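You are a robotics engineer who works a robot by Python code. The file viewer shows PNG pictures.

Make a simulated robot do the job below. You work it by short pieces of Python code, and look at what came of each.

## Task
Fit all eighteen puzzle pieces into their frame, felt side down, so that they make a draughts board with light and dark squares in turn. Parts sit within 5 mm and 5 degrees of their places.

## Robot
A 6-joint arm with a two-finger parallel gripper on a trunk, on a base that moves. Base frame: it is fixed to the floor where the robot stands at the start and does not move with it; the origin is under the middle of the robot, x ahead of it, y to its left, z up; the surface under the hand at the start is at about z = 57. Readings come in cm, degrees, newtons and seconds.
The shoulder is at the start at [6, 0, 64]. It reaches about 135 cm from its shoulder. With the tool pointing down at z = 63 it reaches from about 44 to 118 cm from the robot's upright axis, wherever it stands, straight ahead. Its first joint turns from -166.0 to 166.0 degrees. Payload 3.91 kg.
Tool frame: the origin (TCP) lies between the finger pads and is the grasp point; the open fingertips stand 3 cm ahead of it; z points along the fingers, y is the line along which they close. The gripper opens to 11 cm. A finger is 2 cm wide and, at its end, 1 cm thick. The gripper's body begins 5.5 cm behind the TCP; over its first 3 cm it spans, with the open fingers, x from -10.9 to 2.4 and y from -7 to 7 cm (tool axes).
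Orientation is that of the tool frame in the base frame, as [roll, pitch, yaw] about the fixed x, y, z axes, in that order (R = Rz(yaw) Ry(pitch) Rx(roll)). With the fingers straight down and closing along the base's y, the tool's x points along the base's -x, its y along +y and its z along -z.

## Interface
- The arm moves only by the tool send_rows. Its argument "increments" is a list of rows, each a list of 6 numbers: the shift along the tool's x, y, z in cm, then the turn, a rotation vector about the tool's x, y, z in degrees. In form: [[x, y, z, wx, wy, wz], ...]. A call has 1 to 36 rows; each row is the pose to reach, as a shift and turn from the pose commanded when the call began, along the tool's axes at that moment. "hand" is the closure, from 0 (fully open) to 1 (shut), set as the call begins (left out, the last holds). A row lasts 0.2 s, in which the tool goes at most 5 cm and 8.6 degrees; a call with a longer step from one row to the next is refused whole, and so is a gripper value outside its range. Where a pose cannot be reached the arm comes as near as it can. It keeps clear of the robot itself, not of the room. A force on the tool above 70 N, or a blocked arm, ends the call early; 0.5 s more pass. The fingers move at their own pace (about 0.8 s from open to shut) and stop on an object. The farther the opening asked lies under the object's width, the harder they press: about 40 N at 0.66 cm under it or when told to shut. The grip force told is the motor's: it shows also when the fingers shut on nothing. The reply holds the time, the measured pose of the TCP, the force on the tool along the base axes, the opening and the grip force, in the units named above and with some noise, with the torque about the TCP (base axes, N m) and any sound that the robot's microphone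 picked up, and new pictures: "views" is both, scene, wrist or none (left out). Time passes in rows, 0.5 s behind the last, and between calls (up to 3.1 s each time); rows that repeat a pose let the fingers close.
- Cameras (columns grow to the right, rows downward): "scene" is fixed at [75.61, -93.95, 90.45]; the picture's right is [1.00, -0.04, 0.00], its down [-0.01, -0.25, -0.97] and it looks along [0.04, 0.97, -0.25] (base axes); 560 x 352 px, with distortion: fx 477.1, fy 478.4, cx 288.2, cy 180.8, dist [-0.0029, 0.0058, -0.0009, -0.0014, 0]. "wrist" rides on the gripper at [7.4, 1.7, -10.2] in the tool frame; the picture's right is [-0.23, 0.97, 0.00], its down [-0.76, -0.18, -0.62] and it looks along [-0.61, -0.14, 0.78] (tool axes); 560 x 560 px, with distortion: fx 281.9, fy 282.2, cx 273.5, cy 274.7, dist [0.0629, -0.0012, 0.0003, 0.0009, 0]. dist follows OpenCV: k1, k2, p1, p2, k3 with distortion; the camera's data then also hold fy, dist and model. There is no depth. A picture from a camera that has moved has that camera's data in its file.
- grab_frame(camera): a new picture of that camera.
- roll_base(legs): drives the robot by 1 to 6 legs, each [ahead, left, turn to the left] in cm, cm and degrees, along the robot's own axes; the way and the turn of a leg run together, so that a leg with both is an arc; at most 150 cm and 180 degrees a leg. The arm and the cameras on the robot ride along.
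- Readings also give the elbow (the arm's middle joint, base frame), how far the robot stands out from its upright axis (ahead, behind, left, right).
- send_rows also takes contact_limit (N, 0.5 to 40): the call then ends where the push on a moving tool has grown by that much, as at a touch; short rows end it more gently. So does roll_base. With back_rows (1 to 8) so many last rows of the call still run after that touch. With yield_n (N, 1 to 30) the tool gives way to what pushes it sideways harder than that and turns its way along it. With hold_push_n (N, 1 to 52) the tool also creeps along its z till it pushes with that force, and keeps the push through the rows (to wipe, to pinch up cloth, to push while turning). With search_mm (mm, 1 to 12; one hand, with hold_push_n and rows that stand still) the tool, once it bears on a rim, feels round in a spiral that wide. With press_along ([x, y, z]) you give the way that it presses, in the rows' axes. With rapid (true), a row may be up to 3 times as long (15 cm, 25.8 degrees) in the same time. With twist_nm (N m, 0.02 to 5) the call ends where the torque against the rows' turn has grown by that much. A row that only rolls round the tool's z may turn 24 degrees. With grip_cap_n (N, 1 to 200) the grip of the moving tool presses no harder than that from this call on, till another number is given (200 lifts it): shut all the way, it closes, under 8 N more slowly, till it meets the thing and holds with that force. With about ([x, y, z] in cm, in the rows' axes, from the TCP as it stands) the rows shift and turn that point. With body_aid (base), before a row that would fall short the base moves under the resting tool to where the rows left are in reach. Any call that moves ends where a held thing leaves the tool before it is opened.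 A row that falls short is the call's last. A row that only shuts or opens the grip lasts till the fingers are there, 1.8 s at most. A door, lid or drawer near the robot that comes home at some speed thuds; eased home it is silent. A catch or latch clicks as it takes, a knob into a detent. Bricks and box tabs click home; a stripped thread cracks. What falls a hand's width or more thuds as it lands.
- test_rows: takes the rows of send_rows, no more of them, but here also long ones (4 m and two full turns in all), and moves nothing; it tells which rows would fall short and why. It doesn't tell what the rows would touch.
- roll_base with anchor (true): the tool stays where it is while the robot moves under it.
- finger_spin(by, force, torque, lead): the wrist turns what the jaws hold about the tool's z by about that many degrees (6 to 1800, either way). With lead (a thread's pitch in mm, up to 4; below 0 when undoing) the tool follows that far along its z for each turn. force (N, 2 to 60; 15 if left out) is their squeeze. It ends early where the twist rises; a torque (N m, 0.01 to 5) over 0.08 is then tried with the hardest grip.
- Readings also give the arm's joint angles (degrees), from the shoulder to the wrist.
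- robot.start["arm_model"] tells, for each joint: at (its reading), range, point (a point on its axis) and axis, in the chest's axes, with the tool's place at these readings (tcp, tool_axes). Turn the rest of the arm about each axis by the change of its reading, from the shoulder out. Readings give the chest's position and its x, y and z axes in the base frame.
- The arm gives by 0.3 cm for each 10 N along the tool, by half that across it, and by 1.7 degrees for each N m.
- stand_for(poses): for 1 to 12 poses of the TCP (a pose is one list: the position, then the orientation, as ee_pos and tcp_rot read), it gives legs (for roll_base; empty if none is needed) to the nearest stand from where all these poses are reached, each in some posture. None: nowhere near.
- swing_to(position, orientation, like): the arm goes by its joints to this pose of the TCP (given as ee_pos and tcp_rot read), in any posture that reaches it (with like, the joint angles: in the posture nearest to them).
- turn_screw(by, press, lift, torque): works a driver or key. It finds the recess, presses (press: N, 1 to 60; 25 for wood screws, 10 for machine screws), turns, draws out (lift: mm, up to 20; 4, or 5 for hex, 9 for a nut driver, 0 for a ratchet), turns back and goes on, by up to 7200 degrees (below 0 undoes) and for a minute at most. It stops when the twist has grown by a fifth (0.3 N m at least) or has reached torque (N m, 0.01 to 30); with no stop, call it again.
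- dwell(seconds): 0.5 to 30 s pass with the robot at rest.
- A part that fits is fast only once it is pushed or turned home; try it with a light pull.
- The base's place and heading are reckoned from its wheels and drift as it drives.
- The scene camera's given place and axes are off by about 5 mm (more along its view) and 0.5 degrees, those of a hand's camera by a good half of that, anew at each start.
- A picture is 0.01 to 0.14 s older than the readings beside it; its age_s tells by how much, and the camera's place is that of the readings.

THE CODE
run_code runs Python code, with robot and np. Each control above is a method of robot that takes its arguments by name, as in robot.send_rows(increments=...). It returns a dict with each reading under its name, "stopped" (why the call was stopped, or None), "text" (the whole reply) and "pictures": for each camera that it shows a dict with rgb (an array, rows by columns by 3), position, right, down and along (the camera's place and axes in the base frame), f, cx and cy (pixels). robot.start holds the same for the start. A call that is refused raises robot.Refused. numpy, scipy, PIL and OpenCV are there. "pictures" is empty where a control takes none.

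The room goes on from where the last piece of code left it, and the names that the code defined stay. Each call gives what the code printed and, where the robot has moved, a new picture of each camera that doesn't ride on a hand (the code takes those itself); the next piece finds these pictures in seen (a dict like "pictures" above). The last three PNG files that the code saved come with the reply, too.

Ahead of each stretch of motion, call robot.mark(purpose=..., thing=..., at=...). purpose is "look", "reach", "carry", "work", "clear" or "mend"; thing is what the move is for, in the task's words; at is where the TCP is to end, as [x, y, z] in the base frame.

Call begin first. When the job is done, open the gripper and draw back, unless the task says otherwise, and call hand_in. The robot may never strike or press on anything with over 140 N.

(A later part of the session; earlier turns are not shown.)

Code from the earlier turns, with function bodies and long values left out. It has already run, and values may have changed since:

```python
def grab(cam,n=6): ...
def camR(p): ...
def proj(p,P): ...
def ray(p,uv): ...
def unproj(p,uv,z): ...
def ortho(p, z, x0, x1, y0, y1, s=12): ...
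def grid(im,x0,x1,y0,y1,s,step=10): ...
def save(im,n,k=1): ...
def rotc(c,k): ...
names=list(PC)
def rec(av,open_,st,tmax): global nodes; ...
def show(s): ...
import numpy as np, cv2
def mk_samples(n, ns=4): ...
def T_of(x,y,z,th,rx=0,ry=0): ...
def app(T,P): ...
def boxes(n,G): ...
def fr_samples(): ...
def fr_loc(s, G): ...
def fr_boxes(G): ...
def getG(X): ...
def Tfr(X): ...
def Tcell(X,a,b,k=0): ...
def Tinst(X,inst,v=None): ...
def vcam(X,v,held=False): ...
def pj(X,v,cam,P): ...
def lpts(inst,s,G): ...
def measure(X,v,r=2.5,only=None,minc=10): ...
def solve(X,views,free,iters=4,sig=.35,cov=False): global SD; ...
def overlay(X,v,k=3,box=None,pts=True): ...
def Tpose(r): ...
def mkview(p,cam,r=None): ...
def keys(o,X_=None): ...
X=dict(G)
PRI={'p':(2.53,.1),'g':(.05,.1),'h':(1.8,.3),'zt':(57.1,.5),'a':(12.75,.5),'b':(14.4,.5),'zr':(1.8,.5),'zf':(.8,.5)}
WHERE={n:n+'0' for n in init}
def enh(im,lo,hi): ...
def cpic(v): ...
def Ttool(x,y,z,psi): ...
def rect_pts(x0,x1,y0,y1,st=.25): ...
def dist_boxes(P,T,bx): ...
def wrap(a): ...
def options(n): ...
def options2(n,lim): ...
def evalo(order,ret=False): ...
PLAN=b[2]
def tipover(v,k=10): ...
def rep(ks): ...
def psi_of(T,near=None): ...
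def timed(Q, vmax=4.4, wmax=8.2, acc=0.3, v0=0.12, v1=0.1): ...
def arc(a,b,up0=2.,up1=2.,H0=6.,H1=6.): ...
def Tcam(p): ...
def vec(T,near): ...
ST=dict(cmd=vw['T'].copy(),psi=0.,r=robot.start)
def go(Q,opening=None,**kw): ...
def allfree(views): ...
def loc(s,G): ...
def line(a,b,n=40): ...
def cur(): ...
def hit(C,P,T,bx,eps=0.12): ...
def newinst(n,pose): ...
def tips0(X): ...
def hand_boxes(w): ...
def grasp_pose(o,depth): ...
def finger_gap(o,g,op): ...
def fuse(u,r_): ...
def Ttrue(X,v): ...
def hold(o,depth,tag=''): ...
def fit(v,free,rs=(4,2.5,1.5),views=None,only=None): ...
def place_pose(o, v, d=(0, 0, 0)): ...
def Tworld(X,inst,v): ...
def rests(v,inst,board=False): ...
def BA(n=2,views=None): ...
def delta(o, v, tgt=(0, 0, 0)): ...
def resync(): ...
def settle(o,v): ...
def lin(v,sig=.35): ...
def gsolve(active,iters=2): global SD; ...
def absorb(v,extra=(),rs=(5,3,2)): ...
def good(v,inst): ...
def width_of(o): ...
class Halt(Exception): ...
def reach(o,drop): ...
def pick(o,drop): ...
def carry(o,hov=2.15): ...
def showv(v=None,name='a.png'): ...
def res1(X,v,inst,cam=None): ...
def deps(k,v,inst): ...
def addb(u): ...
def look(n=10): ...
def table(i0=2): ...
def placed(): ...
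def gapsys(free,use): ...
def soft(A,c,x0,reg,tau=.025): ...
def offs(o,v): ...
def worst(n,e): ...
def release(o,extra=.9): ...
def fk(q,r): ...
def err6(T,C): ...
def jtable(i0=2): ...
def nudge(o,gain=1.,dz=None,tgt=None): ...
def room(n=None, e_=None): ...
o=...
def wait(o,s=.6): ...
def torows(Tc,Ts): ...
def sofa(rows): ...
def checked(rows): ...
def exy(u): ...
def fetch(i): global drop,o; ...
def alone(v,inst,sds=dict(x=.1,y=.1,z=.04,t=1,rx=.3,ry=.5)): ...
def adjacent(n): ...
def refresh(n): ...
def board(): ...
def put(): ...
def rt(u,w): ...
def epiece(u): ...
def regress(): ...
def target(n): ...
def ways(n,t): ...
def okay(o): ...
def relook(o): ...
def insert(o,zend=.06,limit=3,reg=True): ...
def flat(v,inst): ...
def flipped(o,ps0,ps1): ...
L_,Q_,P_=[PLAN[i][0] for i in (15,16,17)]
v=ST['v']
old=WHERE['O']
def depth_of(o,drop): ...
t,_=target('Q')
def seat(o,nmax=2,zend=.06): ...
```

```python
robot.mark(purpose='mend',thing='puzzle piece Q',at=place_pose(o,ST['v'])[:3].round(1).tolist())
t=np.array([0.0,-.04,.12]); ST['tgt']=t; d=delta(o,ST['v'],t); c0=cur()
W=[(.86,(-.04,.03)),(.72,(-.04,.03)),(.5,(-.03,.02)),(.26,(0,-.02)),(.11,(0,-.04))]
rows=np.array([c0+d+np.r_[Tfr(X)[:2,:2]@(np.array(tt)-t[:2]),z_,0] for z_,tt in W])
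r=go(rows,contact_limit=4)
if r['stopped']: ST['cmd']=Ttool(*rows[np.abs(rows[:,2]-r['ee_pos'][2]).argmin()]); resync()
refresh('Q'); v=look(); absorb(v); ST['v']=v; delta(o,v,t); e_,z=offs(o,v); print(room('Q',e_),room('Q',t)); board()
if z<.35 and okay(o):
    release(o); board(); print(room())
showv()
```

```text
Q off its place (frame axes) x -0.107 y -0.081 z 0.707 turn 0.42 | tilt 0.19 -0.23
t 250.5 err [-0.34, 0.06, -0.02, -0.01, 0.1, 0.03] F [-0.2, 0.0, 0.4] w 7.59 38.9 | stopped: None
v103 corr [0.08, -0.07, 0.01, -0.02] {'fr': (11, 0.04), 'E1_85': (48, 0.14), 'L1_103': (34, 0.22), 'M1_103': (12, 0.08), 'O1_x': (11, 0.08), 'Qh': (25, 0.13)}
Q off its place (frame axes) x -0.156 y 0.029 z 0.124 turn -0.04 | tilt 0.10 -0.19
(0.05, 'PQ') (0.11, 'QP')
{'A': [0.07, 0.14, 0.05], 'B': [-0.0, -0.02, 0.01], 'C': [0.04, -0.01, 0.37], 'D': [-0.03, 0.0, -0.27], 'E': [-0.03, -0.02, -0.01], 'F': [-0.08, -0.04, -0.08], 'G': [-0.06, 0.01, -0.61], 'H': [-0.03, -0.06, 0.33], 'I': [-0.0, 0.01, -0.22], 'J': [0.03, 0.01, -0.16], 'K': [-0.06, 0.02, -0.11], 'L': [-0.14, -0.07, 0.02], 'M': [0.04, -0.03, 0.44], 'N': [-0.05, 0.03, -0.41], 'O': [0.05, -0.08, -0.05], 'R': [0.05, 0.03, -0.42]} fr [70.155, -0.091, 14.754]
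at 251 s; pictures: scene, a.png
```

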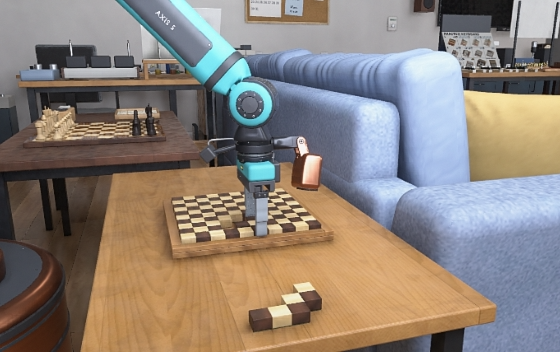

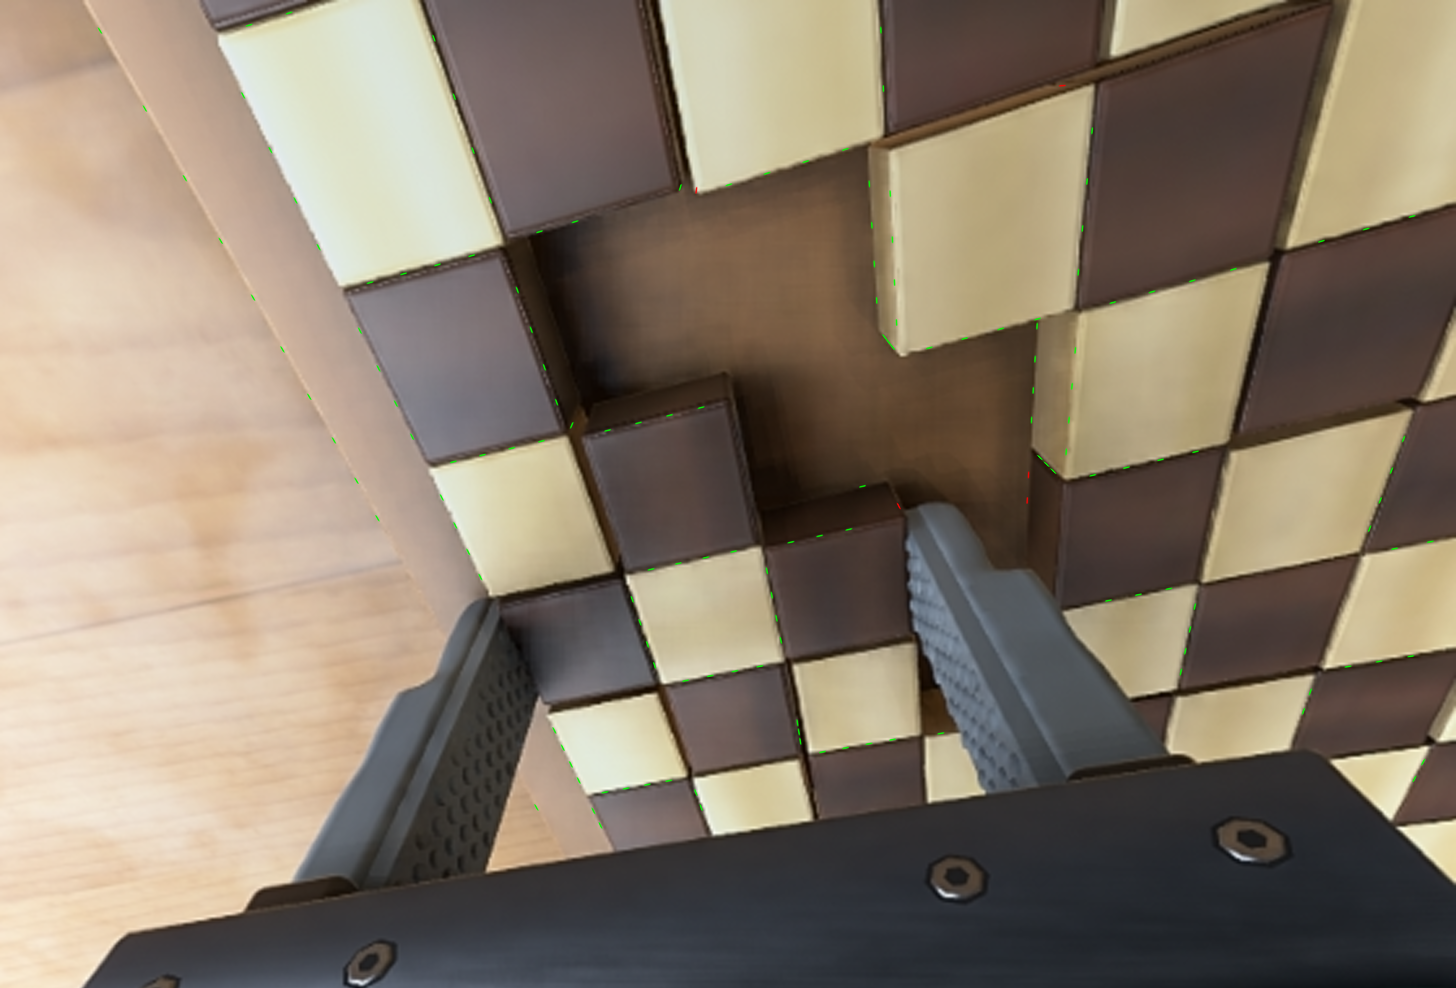

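```python
ST['tgt']=np.array([.05,-.04,.1]); refresh('Q')
nudge(o,.95,dz=-.02); e_,z=offs(o,ST['v']); print(room('Q',e_)); board()
if room('Q',e_)[0]>.09:
    release(o); board(); print(room())
showv()
```

```text
Q off its place (frame axes) x -0.156 y 0.029 z 0.124 turn -0.04 | tilt 0.10 -0.19
t 251.2 err [-0.25, 0.07, -0.18, -0.24, -0.02, 0.1] F [-1.8, -0.9, 2.2] w 7.59 38.8 | stopped: None
slip px 0.3
v104 corr [-0.0, -0.04, 0.09, 0.02] {'fr': (10, 0.14), 'E1_85': (52, 0.13), 'H1_104': (9, 0.12), 'L1_104': (35, 0.2), 'M1_104': (12, 0.04), 'O1_x': (11, 0.08), 'Qh': (28, 0.15)}
Q off its place (frame axes) x 0.028 y 0.007 z 0.065 turn -0.13 | tilt 0.04 -0.28
worst corner error 0.063
(0.081, 'QP')
{'A': [0.07, 0.14, 0.05], 'B': [-0.0, -0.02, 0.01], 'C': [0.04, -0.01, 0.37], 'D': [-0.03, 0.0, -0.27], 'E': [-0.03, -0.02, -0.01], 'F': [-0.08, -0.04, -0.07], 'G': [-0.06, 0.01, -0.62], 'H': [-0.03, -0.06, 0.31], 'I': [-0.0, 0.01, -0.22], 'J': [0.03, 0.01, -0.16], 'K': [-0.06, 0.02, -0.11], 'L': [-0.15, -0.07, 0.0], 'M': [0.04, -0.03, 0.44], 'N': [-0.05, 0.03, -0.41], 'O': [0.05, -0.08, -0.05], 'R': [0.05, 0.03, -0.42]} fr [70.155, -0.09, 14.754]
at 251 s; pictures: scene, a.png
```

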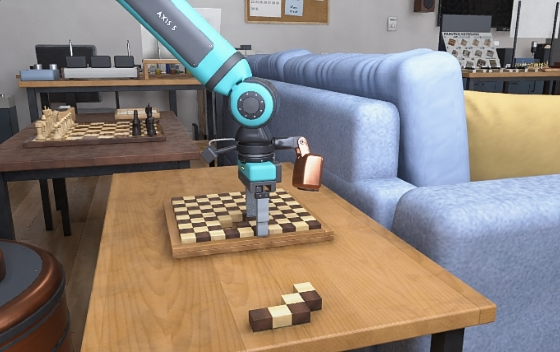

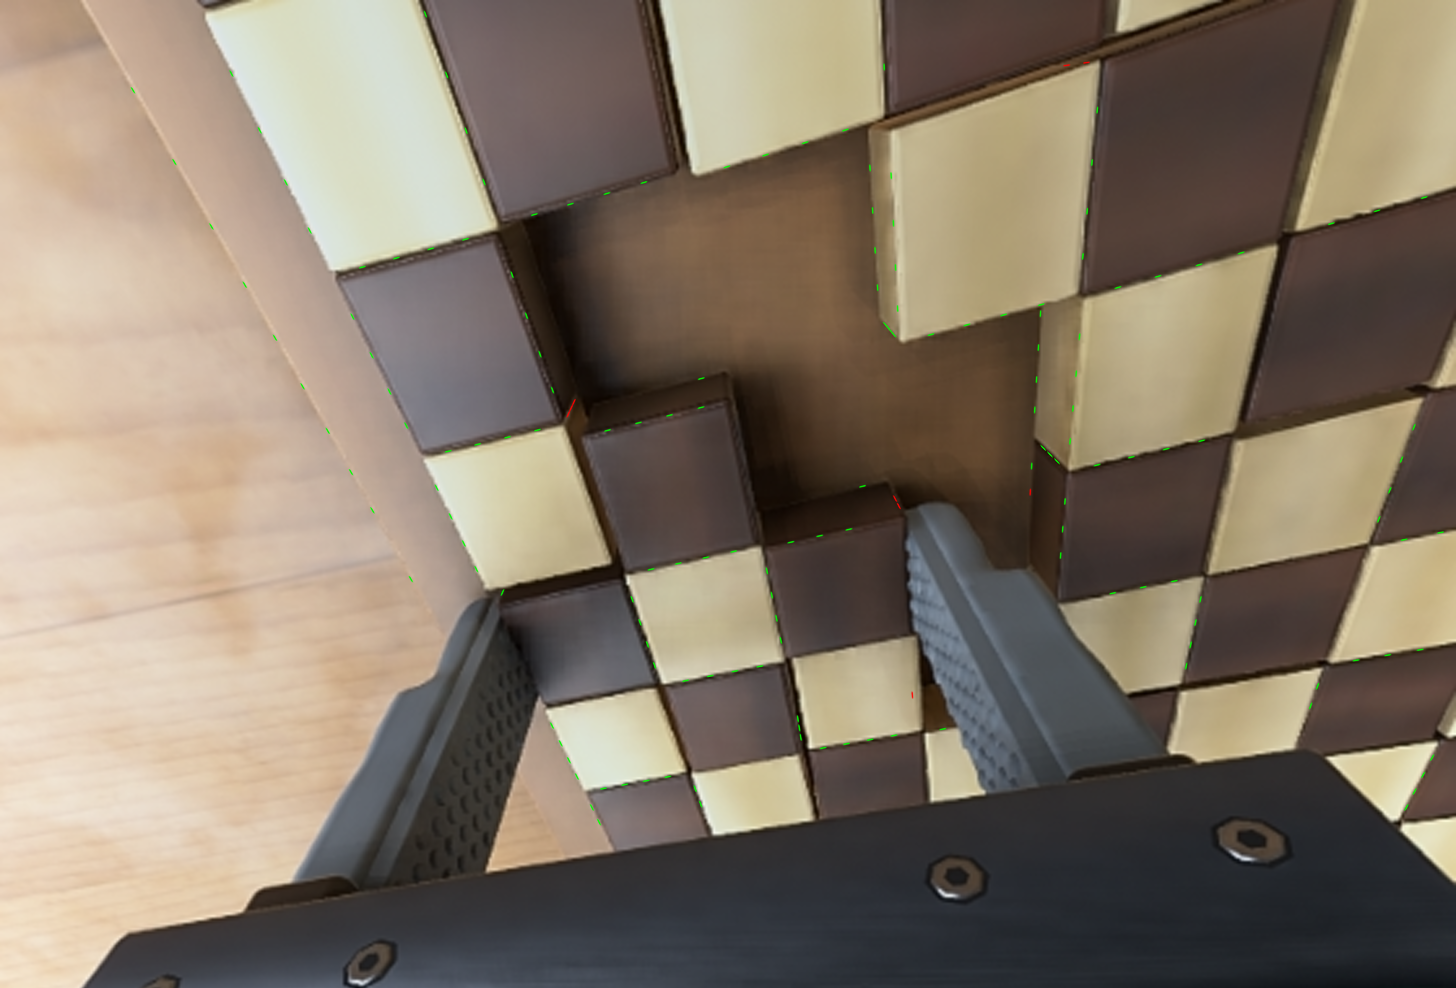

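```python
release(o); board(); print(room()); showv(name='b.png')
fetch(17); t,_=target('P'); ways('P',t); regress(); board()
```

```text
t 252.9 err [-0.39, -0.02, -0.03, -0.24, -0.0, -0.0] F [-0.7, 0.9, 0.0] w 8.61 0.1 | stopped: None
v105 corr [0.01, -0.01, -0.08, 0.02] {'fr': (15, 0.18), 'E1_85': (50, 0.17), 'H1_104': (15, 0.31), 'L1_104': (36, 0.13), 'M1_104': (24, 0.12), 'O1_x': (20, 0.08), 'Q1': (40, 0.12)}
Q held at [ 0.028  0.012 -0.13 ] lies at [ 0.036  0.046 -0.059]
{'A': [0.07, 0.14, 0.05], 'B': [-0.0, -0.02, 0.01], 'C': [0.04, -0.01, 0.37], 'D': [-0.03, 0.0, -0.27], 'E': [-0.03, -0.02, -0.02], 'F': [-0.08, -0.04, -0.07], 'G': [-0.06, 0.01, -0.59], 'H': [-0.02, -0.05, 0.35], 'I': [-0.0, 0.01, -0.22], 'J': [0.03, 0.01, -0.16], 'K': [-0.06, 0.02, -0.1], 'L': [-0.16, -0.07, -0.03], 'M': [0.03, -0.03, 0.45], 'N': [-0.05, 0.03, -0.41], 'O': [0.05, -0.08, -0.05], 'Q': [0.04, 0.05, -0.06], 'R': [0.05, 0.03, -0.43]} fr [70.155, -0.091, 14.755]
(0.065, 'QP')
== reach P [ 79.43 -36.57  61.12  15.08] [('P', 0.36), ('fr', 18.22), ('L', 19.98)]
t 255.5 err [-0.4, 0.11, -0.19, -0.28, 0.26, 0.17] F [0.5, -0.6, -0.3] w 7.1 0.0 | stopped: None
v106 corr [-0.01, 0.05, 0.05, 0.02] {'P0': (91, 0.15)}
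t 256.9 err [-0.22, 0.16, -0.19, -0.41, 0.26, 0.17] F [1.0, 0.5, 0.3] w 7.1 0.0 | stopped: None
t 258.1 err [-0.19, 0.16, -0.22, 0.19, 0.29, 0.08] F [-1.0, 0.8, 0.1] w 5.06 39.4 | stopped: None
v107 corr [0.0, 0.0, 0.03, -0.0] {'Ph': (73, 0.16)}
held [0.06, 0.03, -0.03, 0.25, 0.28, -0.03] depth 0.65
t 264.5 err [-0.21, 0.05, -0.09, 0.4, 0.24, 0.27] F [0.0, 0.3, -0.3] w 5.06 38.9 | stopped: None
slip px 0.38
v108 corr [-0.04, 0.01, 0.03, -0.04] {'fr': (28, 0.23), 'C1_62': (32, 0.15), 'E1_85': (15, 0.18), 'G1_85': (9, 0.09), 'L1_104': (19, 0.06), 'M1_104': (9, 0.07), 'O1_x': (20, 0.09), 'Ph': (71, 0.26), 'Q1': (30, 0.26)}
P off its place (frame axes) x -0.252 y 0.158 z 2.081 turn 0.42 | tilt 0.22 -0.49
target [-0.022  0.004  0.004] least gap left 9.000 EP to placed 0.066
target [-0.022  0.004  0.004] least gap left 9.000 EP to placed 0.066
way in: top [-0.029  0.001  0.004] gap 0.063 rim [-0.029  0.001  0.004] 
arm error now [-0.3   0.06] mean [-0.28 -0.01] of 7
{'A': [0.07, 0.14, 0.06], 'B': [-0.0, -0.02, 0.01], 'C': [0.04, -0.01, 0.34], 'D': [-0.03, 0.0, -0.28], 'E': [-0.03, -0.02, -0.02], 'F': [-0.08, -0.04, -0.08], 'G': [-0.06, 0.01, -0.58], 'H': [-0.02, -0.05, 0.27], 'I': [-0.0, 0.01, -0.21], 'J': [0.03, 0.01, -0.16], 'K': [-0.06, 0.02, -0.1], 'L': [-0.15, -0.07, -0.02], 'M': [0.03, -0.03, 0.46], 'N': [-0.05, 0.03, -0.41], 'O': [0.05, -0.08, -0.04], 'Q': [0.04, 0.05, 0.0], 'R': [0.05, 0.03, -0.42]} fr [70.156, -0.091, 14.756]
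at 264 s; pictures: scene, b.png, a.png
```

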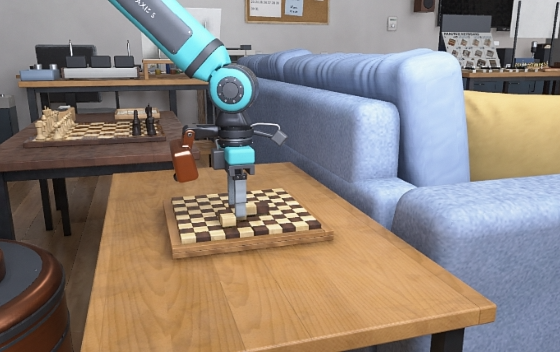

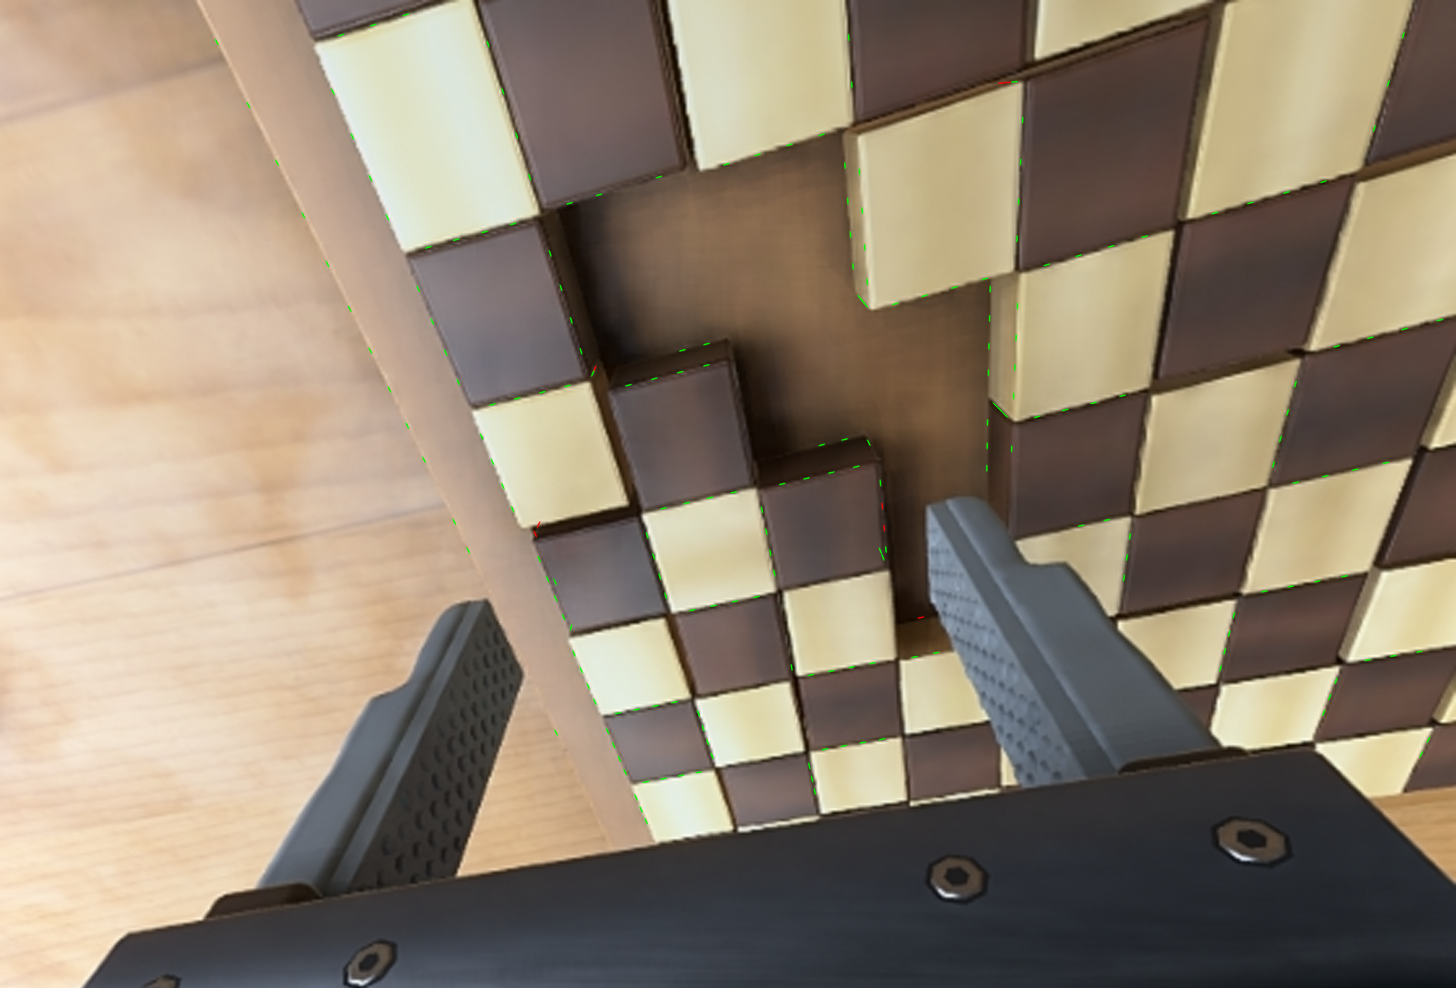

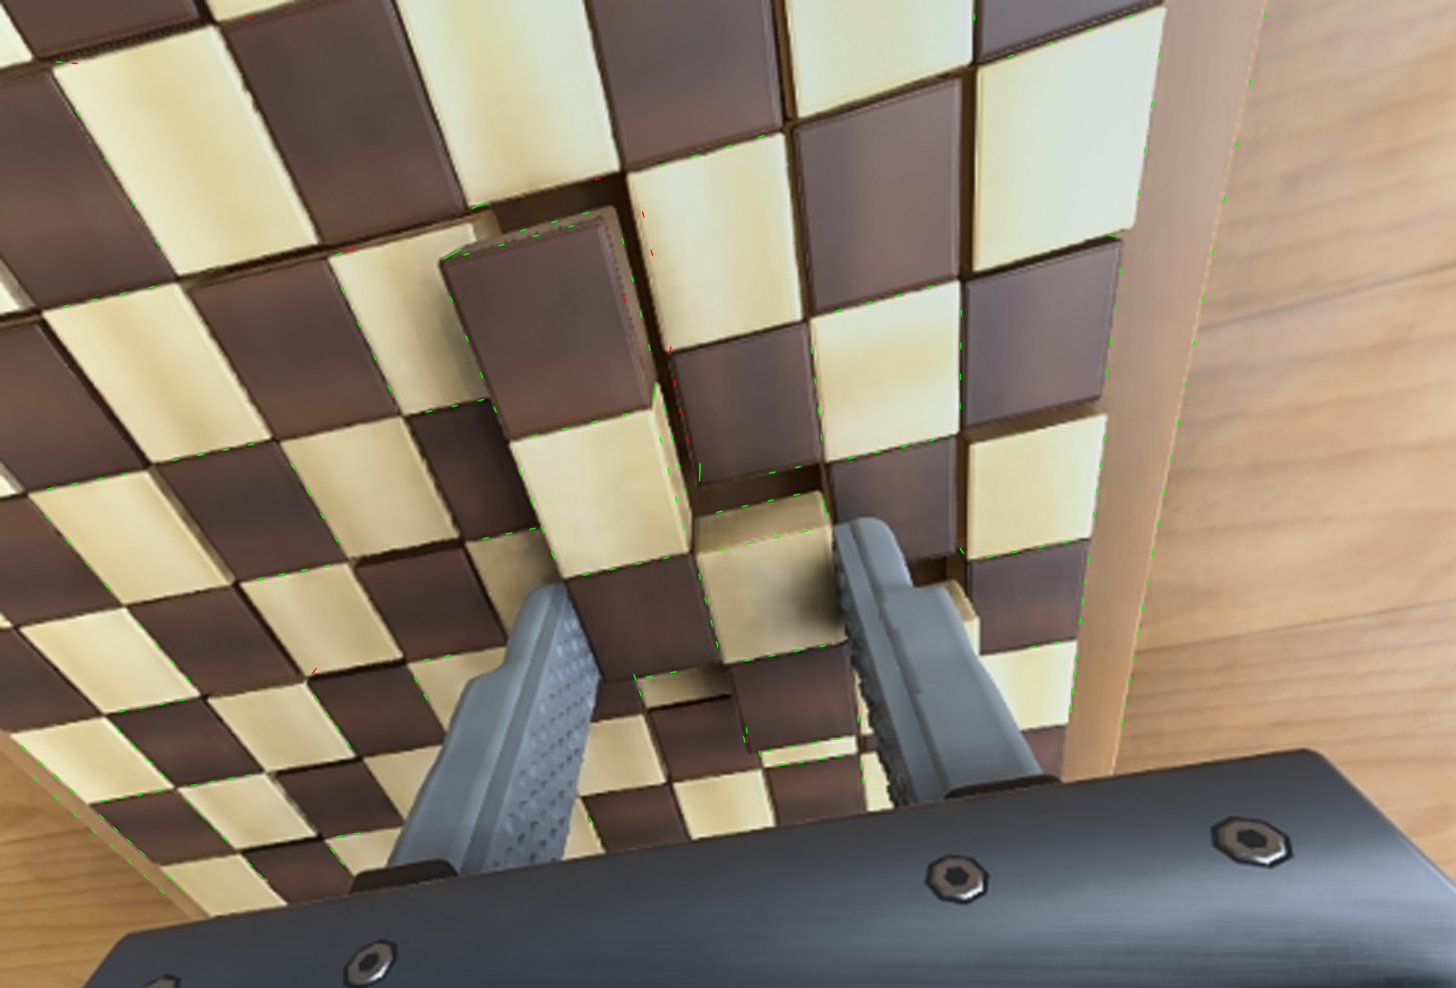

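```python
t=np.array([-.03,0.,0.]); ST['tgt']=t; d=delta(o,ST['v'],t); rg=regress(); c0=cur(); H=X['h']
e=c0+d+np.r_[rg[:2],H+.14,0]
r=go([e+[0,0,.12,0],e],contact_limit=3)
v=look(); absorb(v); ST['v']=v; delta(o,v,t); e_,z=offs(o,v)
def mygap(n,e_):
    A1,c1,tag=gapsys([n],set(placed())|{'#',n}); gp=A1@e_+c1; return {k:round(float(min(g for g,t_ in zip(gp,tag) if t_==k)),3) for k in set(tag)}
print(mygap('P',e_),epiece(v)); showv()
```

```text
P off its place (frame axes) x -0.252 y 0.158 z 2.081 turn 0.42 | tilt 0.22 -0.49
arm error now [-0.3   0.06] mean [-0.28 -0.01] of 7
t 265.3 err [-0.19, -0.08, -0.1, 0.21, 0.12, 0.34] F [0.8, -0.6, -0.4] w 5.06 39.2 | stopped: None
v109 corr [-0.05, -0.01, 0.04, 0.02] {'fr': (26, 0.19), 'C1_62': (32, 0.13), 'E1_85': (17, 0.17), 'G1_85': (9, 0.13), 'K1_97': (9, 0.22), 'L1_104': (19, 0.15), 'M1_104': (9, 0.09), 'O1_x': (20, 0.08), 'Ph': (73, 0.22), 'Q1': (28, 0.24)}
P off its place (frame axes) x -0.091 y -0.089 z 1.811 turn -0.09 | tilt 0.23 -0.56
{'LP': 0.091, 'HP': 0.063, 'PQ': 0.234, 'EP': 0.051, 'KP': 0.076, 'PE': 0.171, 'PH': 0.166, 'QP': -0.031} [-0.31789784 -0.09216187]
at 265 s; pictures: scene, a.png
```

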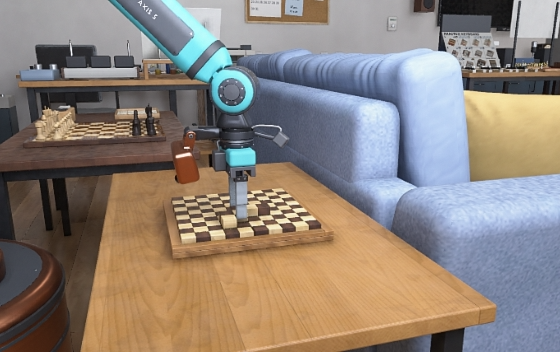

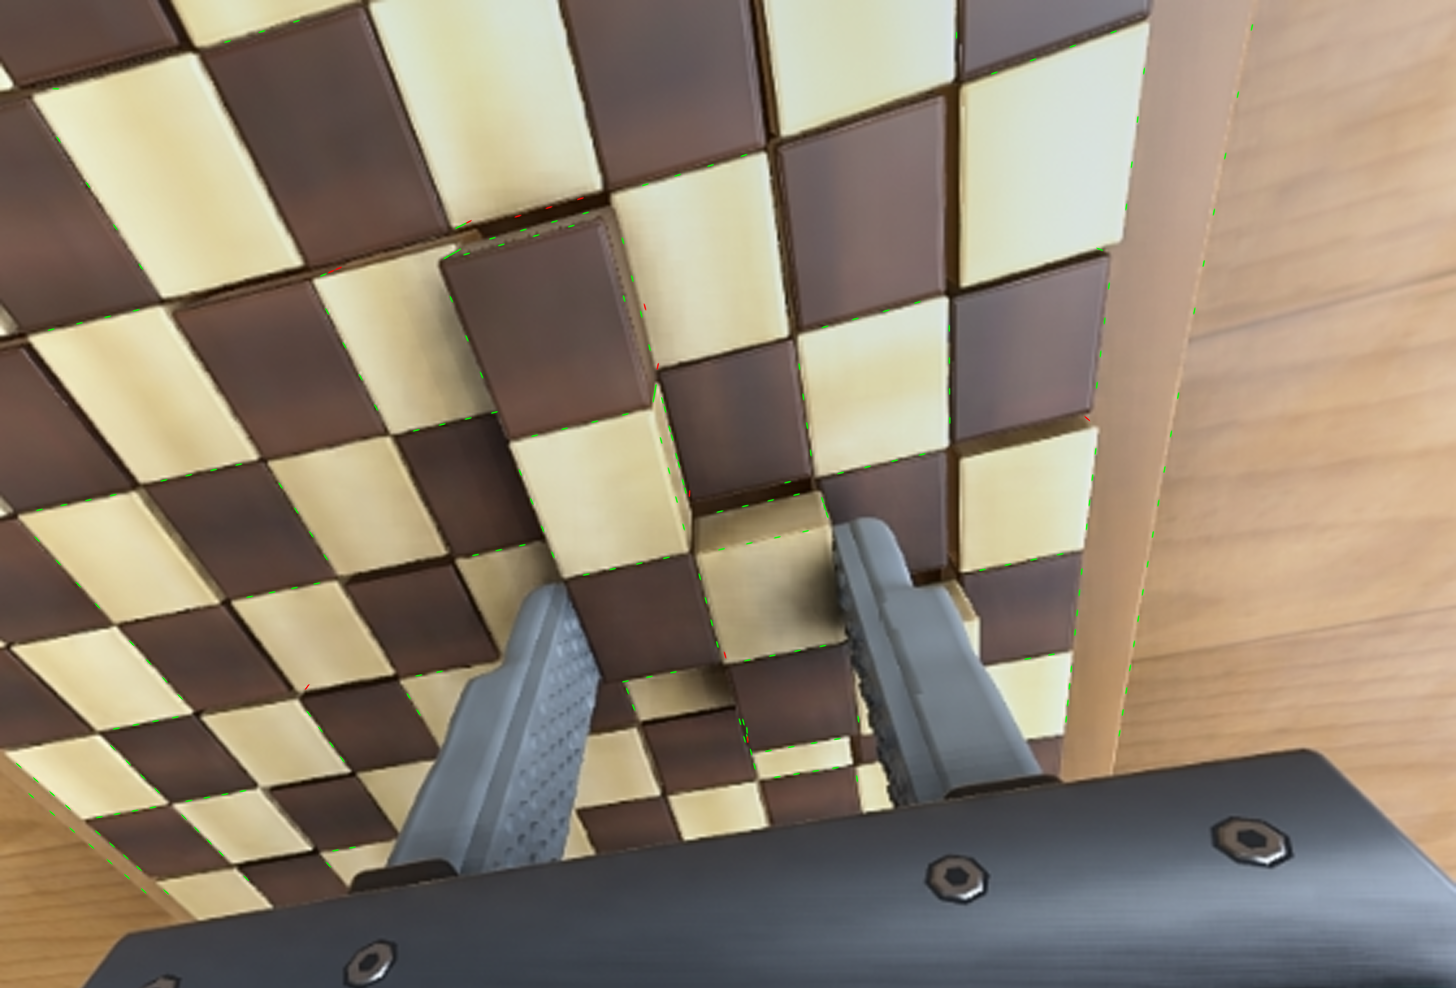

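```python
d=delta(o,ST['v'],t); c0=cur(); dp=depth_of(o,True)-X[WHERE['P']+'.z']; print(dp); refresh('P')
zs=[H+.1,H-.02,H-.16,H-.34,H-.6,dp+.2]
rows=np.array([c0+[.75*d[0],.75*d[1],d[2]+z_-.04,0] for z_ in zs])
r=go(rows,contact_limit=2.5)
if r['stopped']: ST['cmd']=Ttool(*rows[0]); resync()
v=look(); measure(X,v,3,['Ph']); print('slip px',np.median(np.abs(res1(X,v,'Ph'))).round(2)); absorb(v); ST['v']=v; delta(o,v,t); e_,z=offs(o,v); print(mygap('P',e_),epiece(v)); showv()
```

```text
P off its place (frame axes) x -0.091 y -0.089 z 1.811 turn -0.09 | tilt 0.23 -0.56
0.6572217103750523
t 267.0 err [-0.19, -0.12, 0.05, 0.21, 0.12, 0.34] F [-0.9, -1.0, -0.5] w 5.06 39.3 | stopped: None
slip px 0.22
v110 corr [0.03, 0.14, -0.06, -0.06] {'fr': (23, 0.26), 'C1_62': (31, 0.15), 'E1_110': (18, 0.23), 'L1_110': (20, 0.08), 'M1_104': (9, 0.1), 'O1_x': (20, 0.13), 'Ph': (53, 0.13), 'Q1_110': (21, 0.26)}
P off its place (frame axes) x 0.151 y 0.099 z 0.887 turn -0.10 | tilt 0.23 -0.52
{'LP': 0.282, 'HP': 0.24, 'PQ': 0.03, 'EP': 0.296, 'KP': 0.324, 'PE': 0.005, 'PH': -0.075, 'QP': 0.163} [-0.17479115  0.08723769]
at 267 s; pictures: scene, a.png
```

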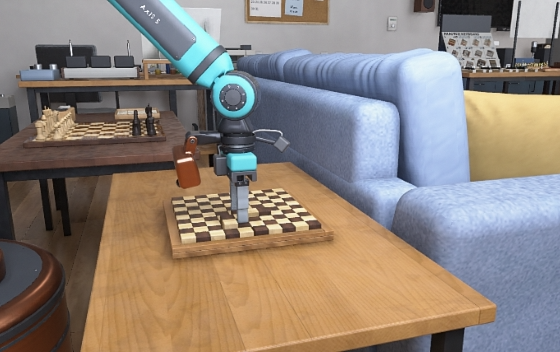

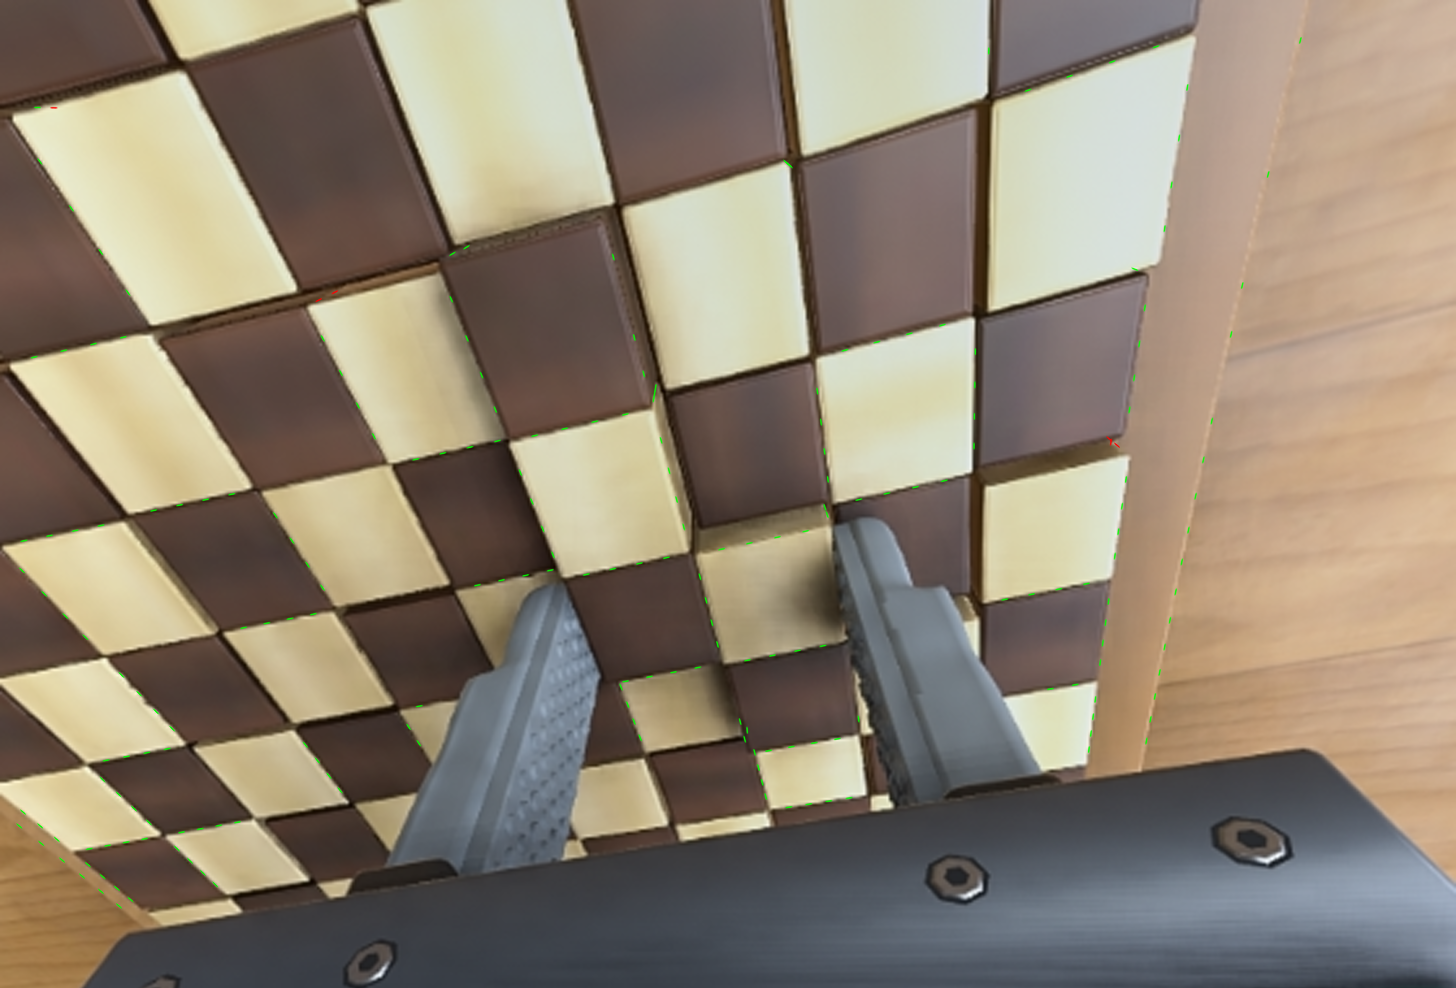

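```python
try: release(o)
finally: showv(); board()
print(flat(ST['v'],'P1')); print(ST['r']['text'])
```

```text
t 268.7 err [-0.24, 0.01, -0.03, 0.01, 0.14, 0.24] F [0.7, 0.8, -0.2] w 6.03 0.1 | stopped: None
v111 corr [-0.01, -0.08, -0.11, 0.01] {'fr': (37, 0.2), 'C1_62': (32, 0.11), 'E1_110': (22, 0.14), 'I1_91': (17, 0.08), 'K1_110': (17, 0.1), 'L1_110': (16, 0.2), 'M1_104': (9, 0.07), 'O1_x': (20, 0.13), 'P1': (22, 0.09), 'Q1_110': (21, 0.17)}
P held at [ 0.155  0.09  -0.105] lies at [0.114 0.055 0.127]
{'A': [0.08, 0.14, 0.07], 'B': [0.0, -0.02, -0.0], 'C': [0.03, -0.01, 0.29], 'D': [-0.03, 0.01, -0.27], 'E': [-0.03, 0.01, -0.1], 'F': [-0.08, -0.04, -0.09], 'G': [-0.06, 0.01, -0.59], 'H': [-0.02, -0.01, 0.08], 'I': [-0.0, 0.01, -0.23], 'J': [0.03, 0.01, -0.16], 'K': [-0.07, 0.01, -0.09], 'L': [-0.15, -0.07, -0.05], 'M': [0.02, -0.03, 0.49], 'N': [-0.05, 0.03, -0.4], 'O': [0.05, -0.08, -0.06], 'P': [0.11, 0.06, 0.13], 'Q': [0.08, 0.04, -0.06], 'R': [0.06, 0.03, -0.39]} fr [70.156, -0.092, 14.757]
({'z': (-0.02, 0.15), 'rx': (-0.18, 1.93), 'ry': (-0.28, 2.13)}, (23, 0.10066298857205065))
clock: 268.7
ee_pos: [70.2, -5.4, 66.15]
tcp_rot: [-179.8, 0.2, 14.6]
ft_force: [0.7, 0.8, -0.2]
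ft_torque: [-0.03, 0.01, -0.04]
grip_width: 6.03
finger_force: 0.1
joint angles: [4.9, 15.4, 0.0, 116.3, 0.2, 48.2, 160.3]
elbow: [26.19, -1.69, 119.91]
joints allow a turn about the tool's z of: [10.0, -330.0]
robot x, y, heading: [0.15, 0.06, 0.1]
stands out: [80.3, 30.5, 30.5, 30.5]
chest position: [6.22, -0.06, 63.98]
chest axes: [[1.0, 0.0, -0.0039], [0.0, 1.0, 0.0003], [0.0039, -0.0003, 1.0]]
at 269 s; pictures: scene, a.png
```

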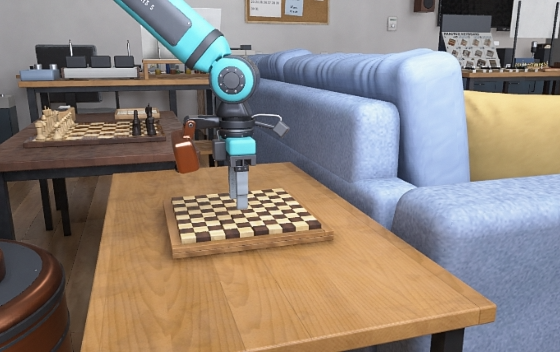

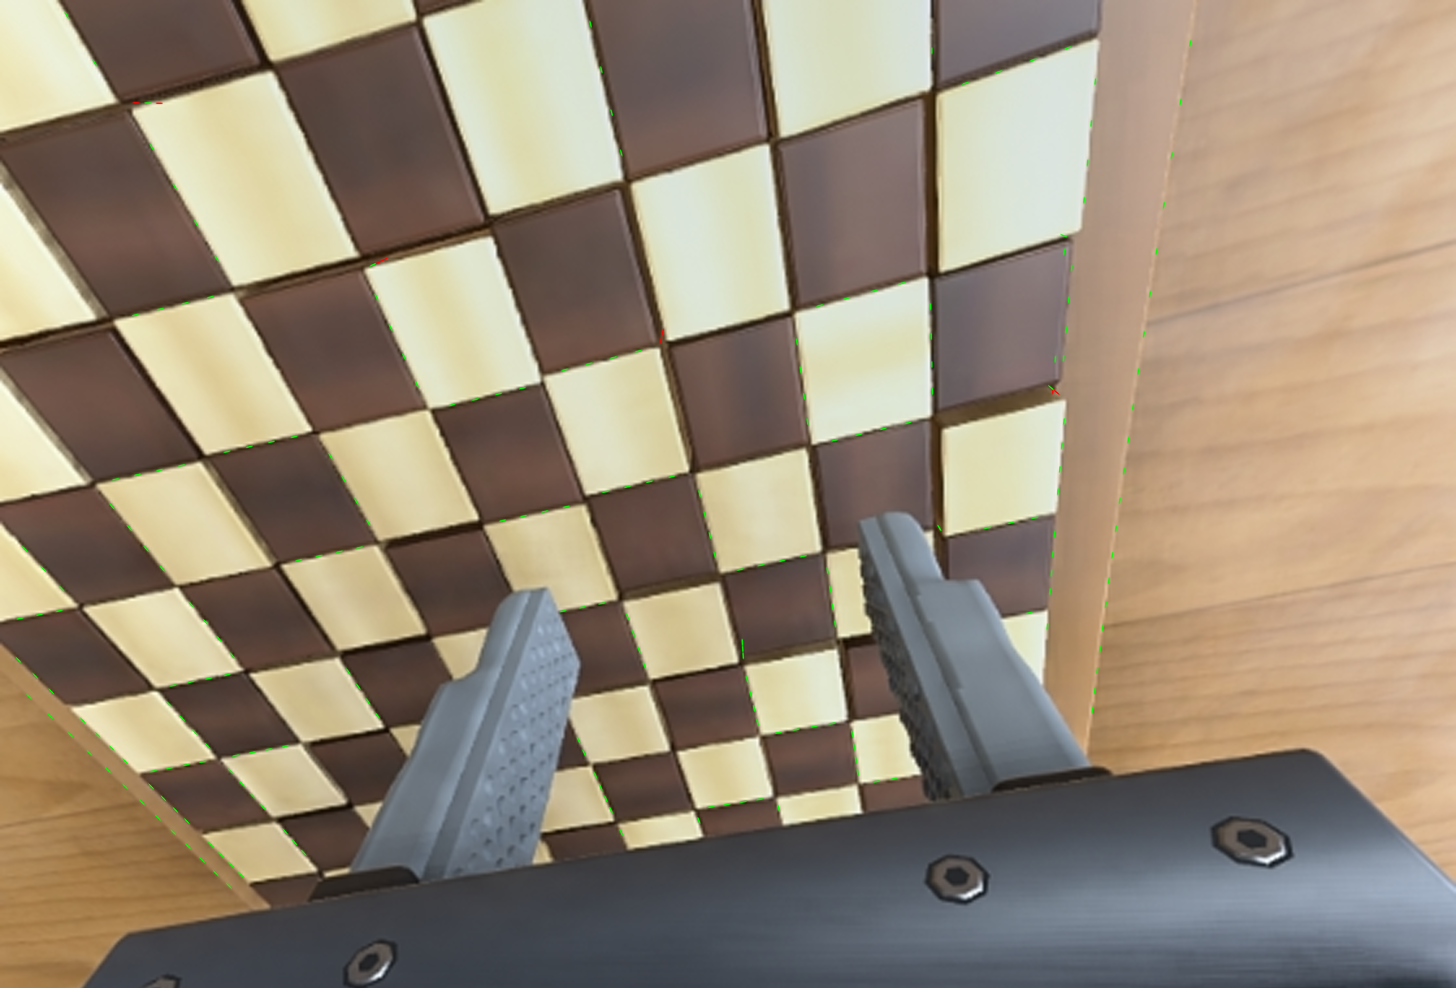

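```python
c0=cur(); P=app(Tfr(X),[4.5,0,0]); e=np.array([P[0],P[1],86.,c0[3]])
robot.mark(purpose='clear',thing='draughts board',at=e[:3].round(1).tolist())
r=go(checked(timed(arc(c0,e,0,0,6,-5))),11.0)
for n in names:
    old=WHERE[n]; new=n+'1_end'
    for k,sd in zip('xyt',(.3,.3,2)): X[new+'.'+k]=X[old+'.'+k]; PRI[new+'.'+k]=(X[old+'.'+k],sd)
    WHERE[n]=new
v=look(24); absorb(v,rs=(3,2)); ST['v']=v
S2=grab('scene',16); vs2=mkview(S2,'scene'); addb(vs2); measure(X,vs2,1.5); gsolve([vs2,v],2); board()
print('largest corner offset cm',max(worst(n,[X[WHERE[n]+'.'+k] for k in 'xyt']) for n in names))
# colours of the 100 squares
cam=vcam(X,v); lum=np.zeros((10,10))
for i in range(10):
    for j in range(10):
        u=pj(X,v,cam,Tcell(X,i,j)[:3,3][None])[0].round().astype(int); lum[9-j,i]=v['p']['rgb'][u[1]-2:u[1]+3,u[0]-2:u[0]+3].mean()
print('\n'.join(''.join('o' if x>160 else '#' for x in row) for row in lum))
save(v['p']['rgb'][0:380],'a.png',2.6); save(S2['rgb'][170:275,150:350],'b.png',8)
```

```text
t 271.0 err [-0.32, -0.05, -0.08, 0.01, 0.12, 0.34] F [0.5, 0.4, -0.1] w 11.02 0.1 | stopped: None
v112 corr [0.03, 0.03, -0.02, 0.02] {'fr': (108, 0.09), 'A1_end': (30, 0.09), 'B1_end': (32, 0.12), 'C1_end': (34, 0.1), 'D1_end': (35, 0.09), 'E1_end': (22, 0.05), 'F1_end': (43, 0.09), 'G1_end': (23, 0.03), 'H1_end': (21, 0.09), 'I1_end': (28, 0.09), 'J1_end': (23, 0.09), 'K1_end': (29, 0.07), 'L1_end': (25, 0.06), 'M1_end': (29, 0.14), 'N1_end': (37, 0.06), 'O1_end': (21, 0.06), 'P1_end': (23, 0.06), 'Q1_end': (22, 0.11), 'R1_end': (21, 0.04), '#1': (9, 0.09)}
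{'A': [0.08, 0.13, 0.31], 'B': [0.04, -0.02, -0.28], 'C': [0.03, -0.01, 0.18], 'D': [-0.04, 0.02, -0.22], 'E': [-0.04, 0.04, -0.22], 'F': [-0.07, -0.04, 0.0], 'G': [-0.06, 0.02, -0.92], 'H': [0.08, 0.02, -0.22], 'I': [-0.01, 0.01, -0.15], 'J': [0.0, 0.01, -0.36], 'K': [-0.08, 0.04, -0.07], 'L': [-0.16, -0.05, -0.63], 'M': [0.02, -0.02, 0.5], 'N': [-0.05, 0.08, 0.04], 'O': [0.05, -0.06, -0.04], 'P': [0.11, 0.07, 0.13], 'Q': [0.08, 0.05, -0.21], 'R': [0.04, 0.03, -0.27]} fr [70.156, -0.092, 14.758]
largest corner offset cm 0.17807397744658868
code71:16: RuntimeWarning: Mean of empty slice.
  u=pj(X,v,cam,Tcell(X,i,j)[:3,3][None])[0].round().astype(int); lum[9-j,i]=v['p']['rgb'][u[1]-2:u[1]+3,u[0]-2:u[0]+3].mean()
numpy/_core/_methods.py:144: RuntimeWarning: invalid value encountered in divide
  ret = ret.dtype.type(ret / rcount)
#o#o#o#o#o
o#o#o#o#o#
#o#o#o#o#o
o#o#o#o#o#
#o#o#o#o#o
o#o#o#o#o#
#o#o#o#o#o
o#o#o#o#o#
#o#o#o#o#o
o#o#o#o#o#
at 271 s; pictures: scene, a.png, b.png
```

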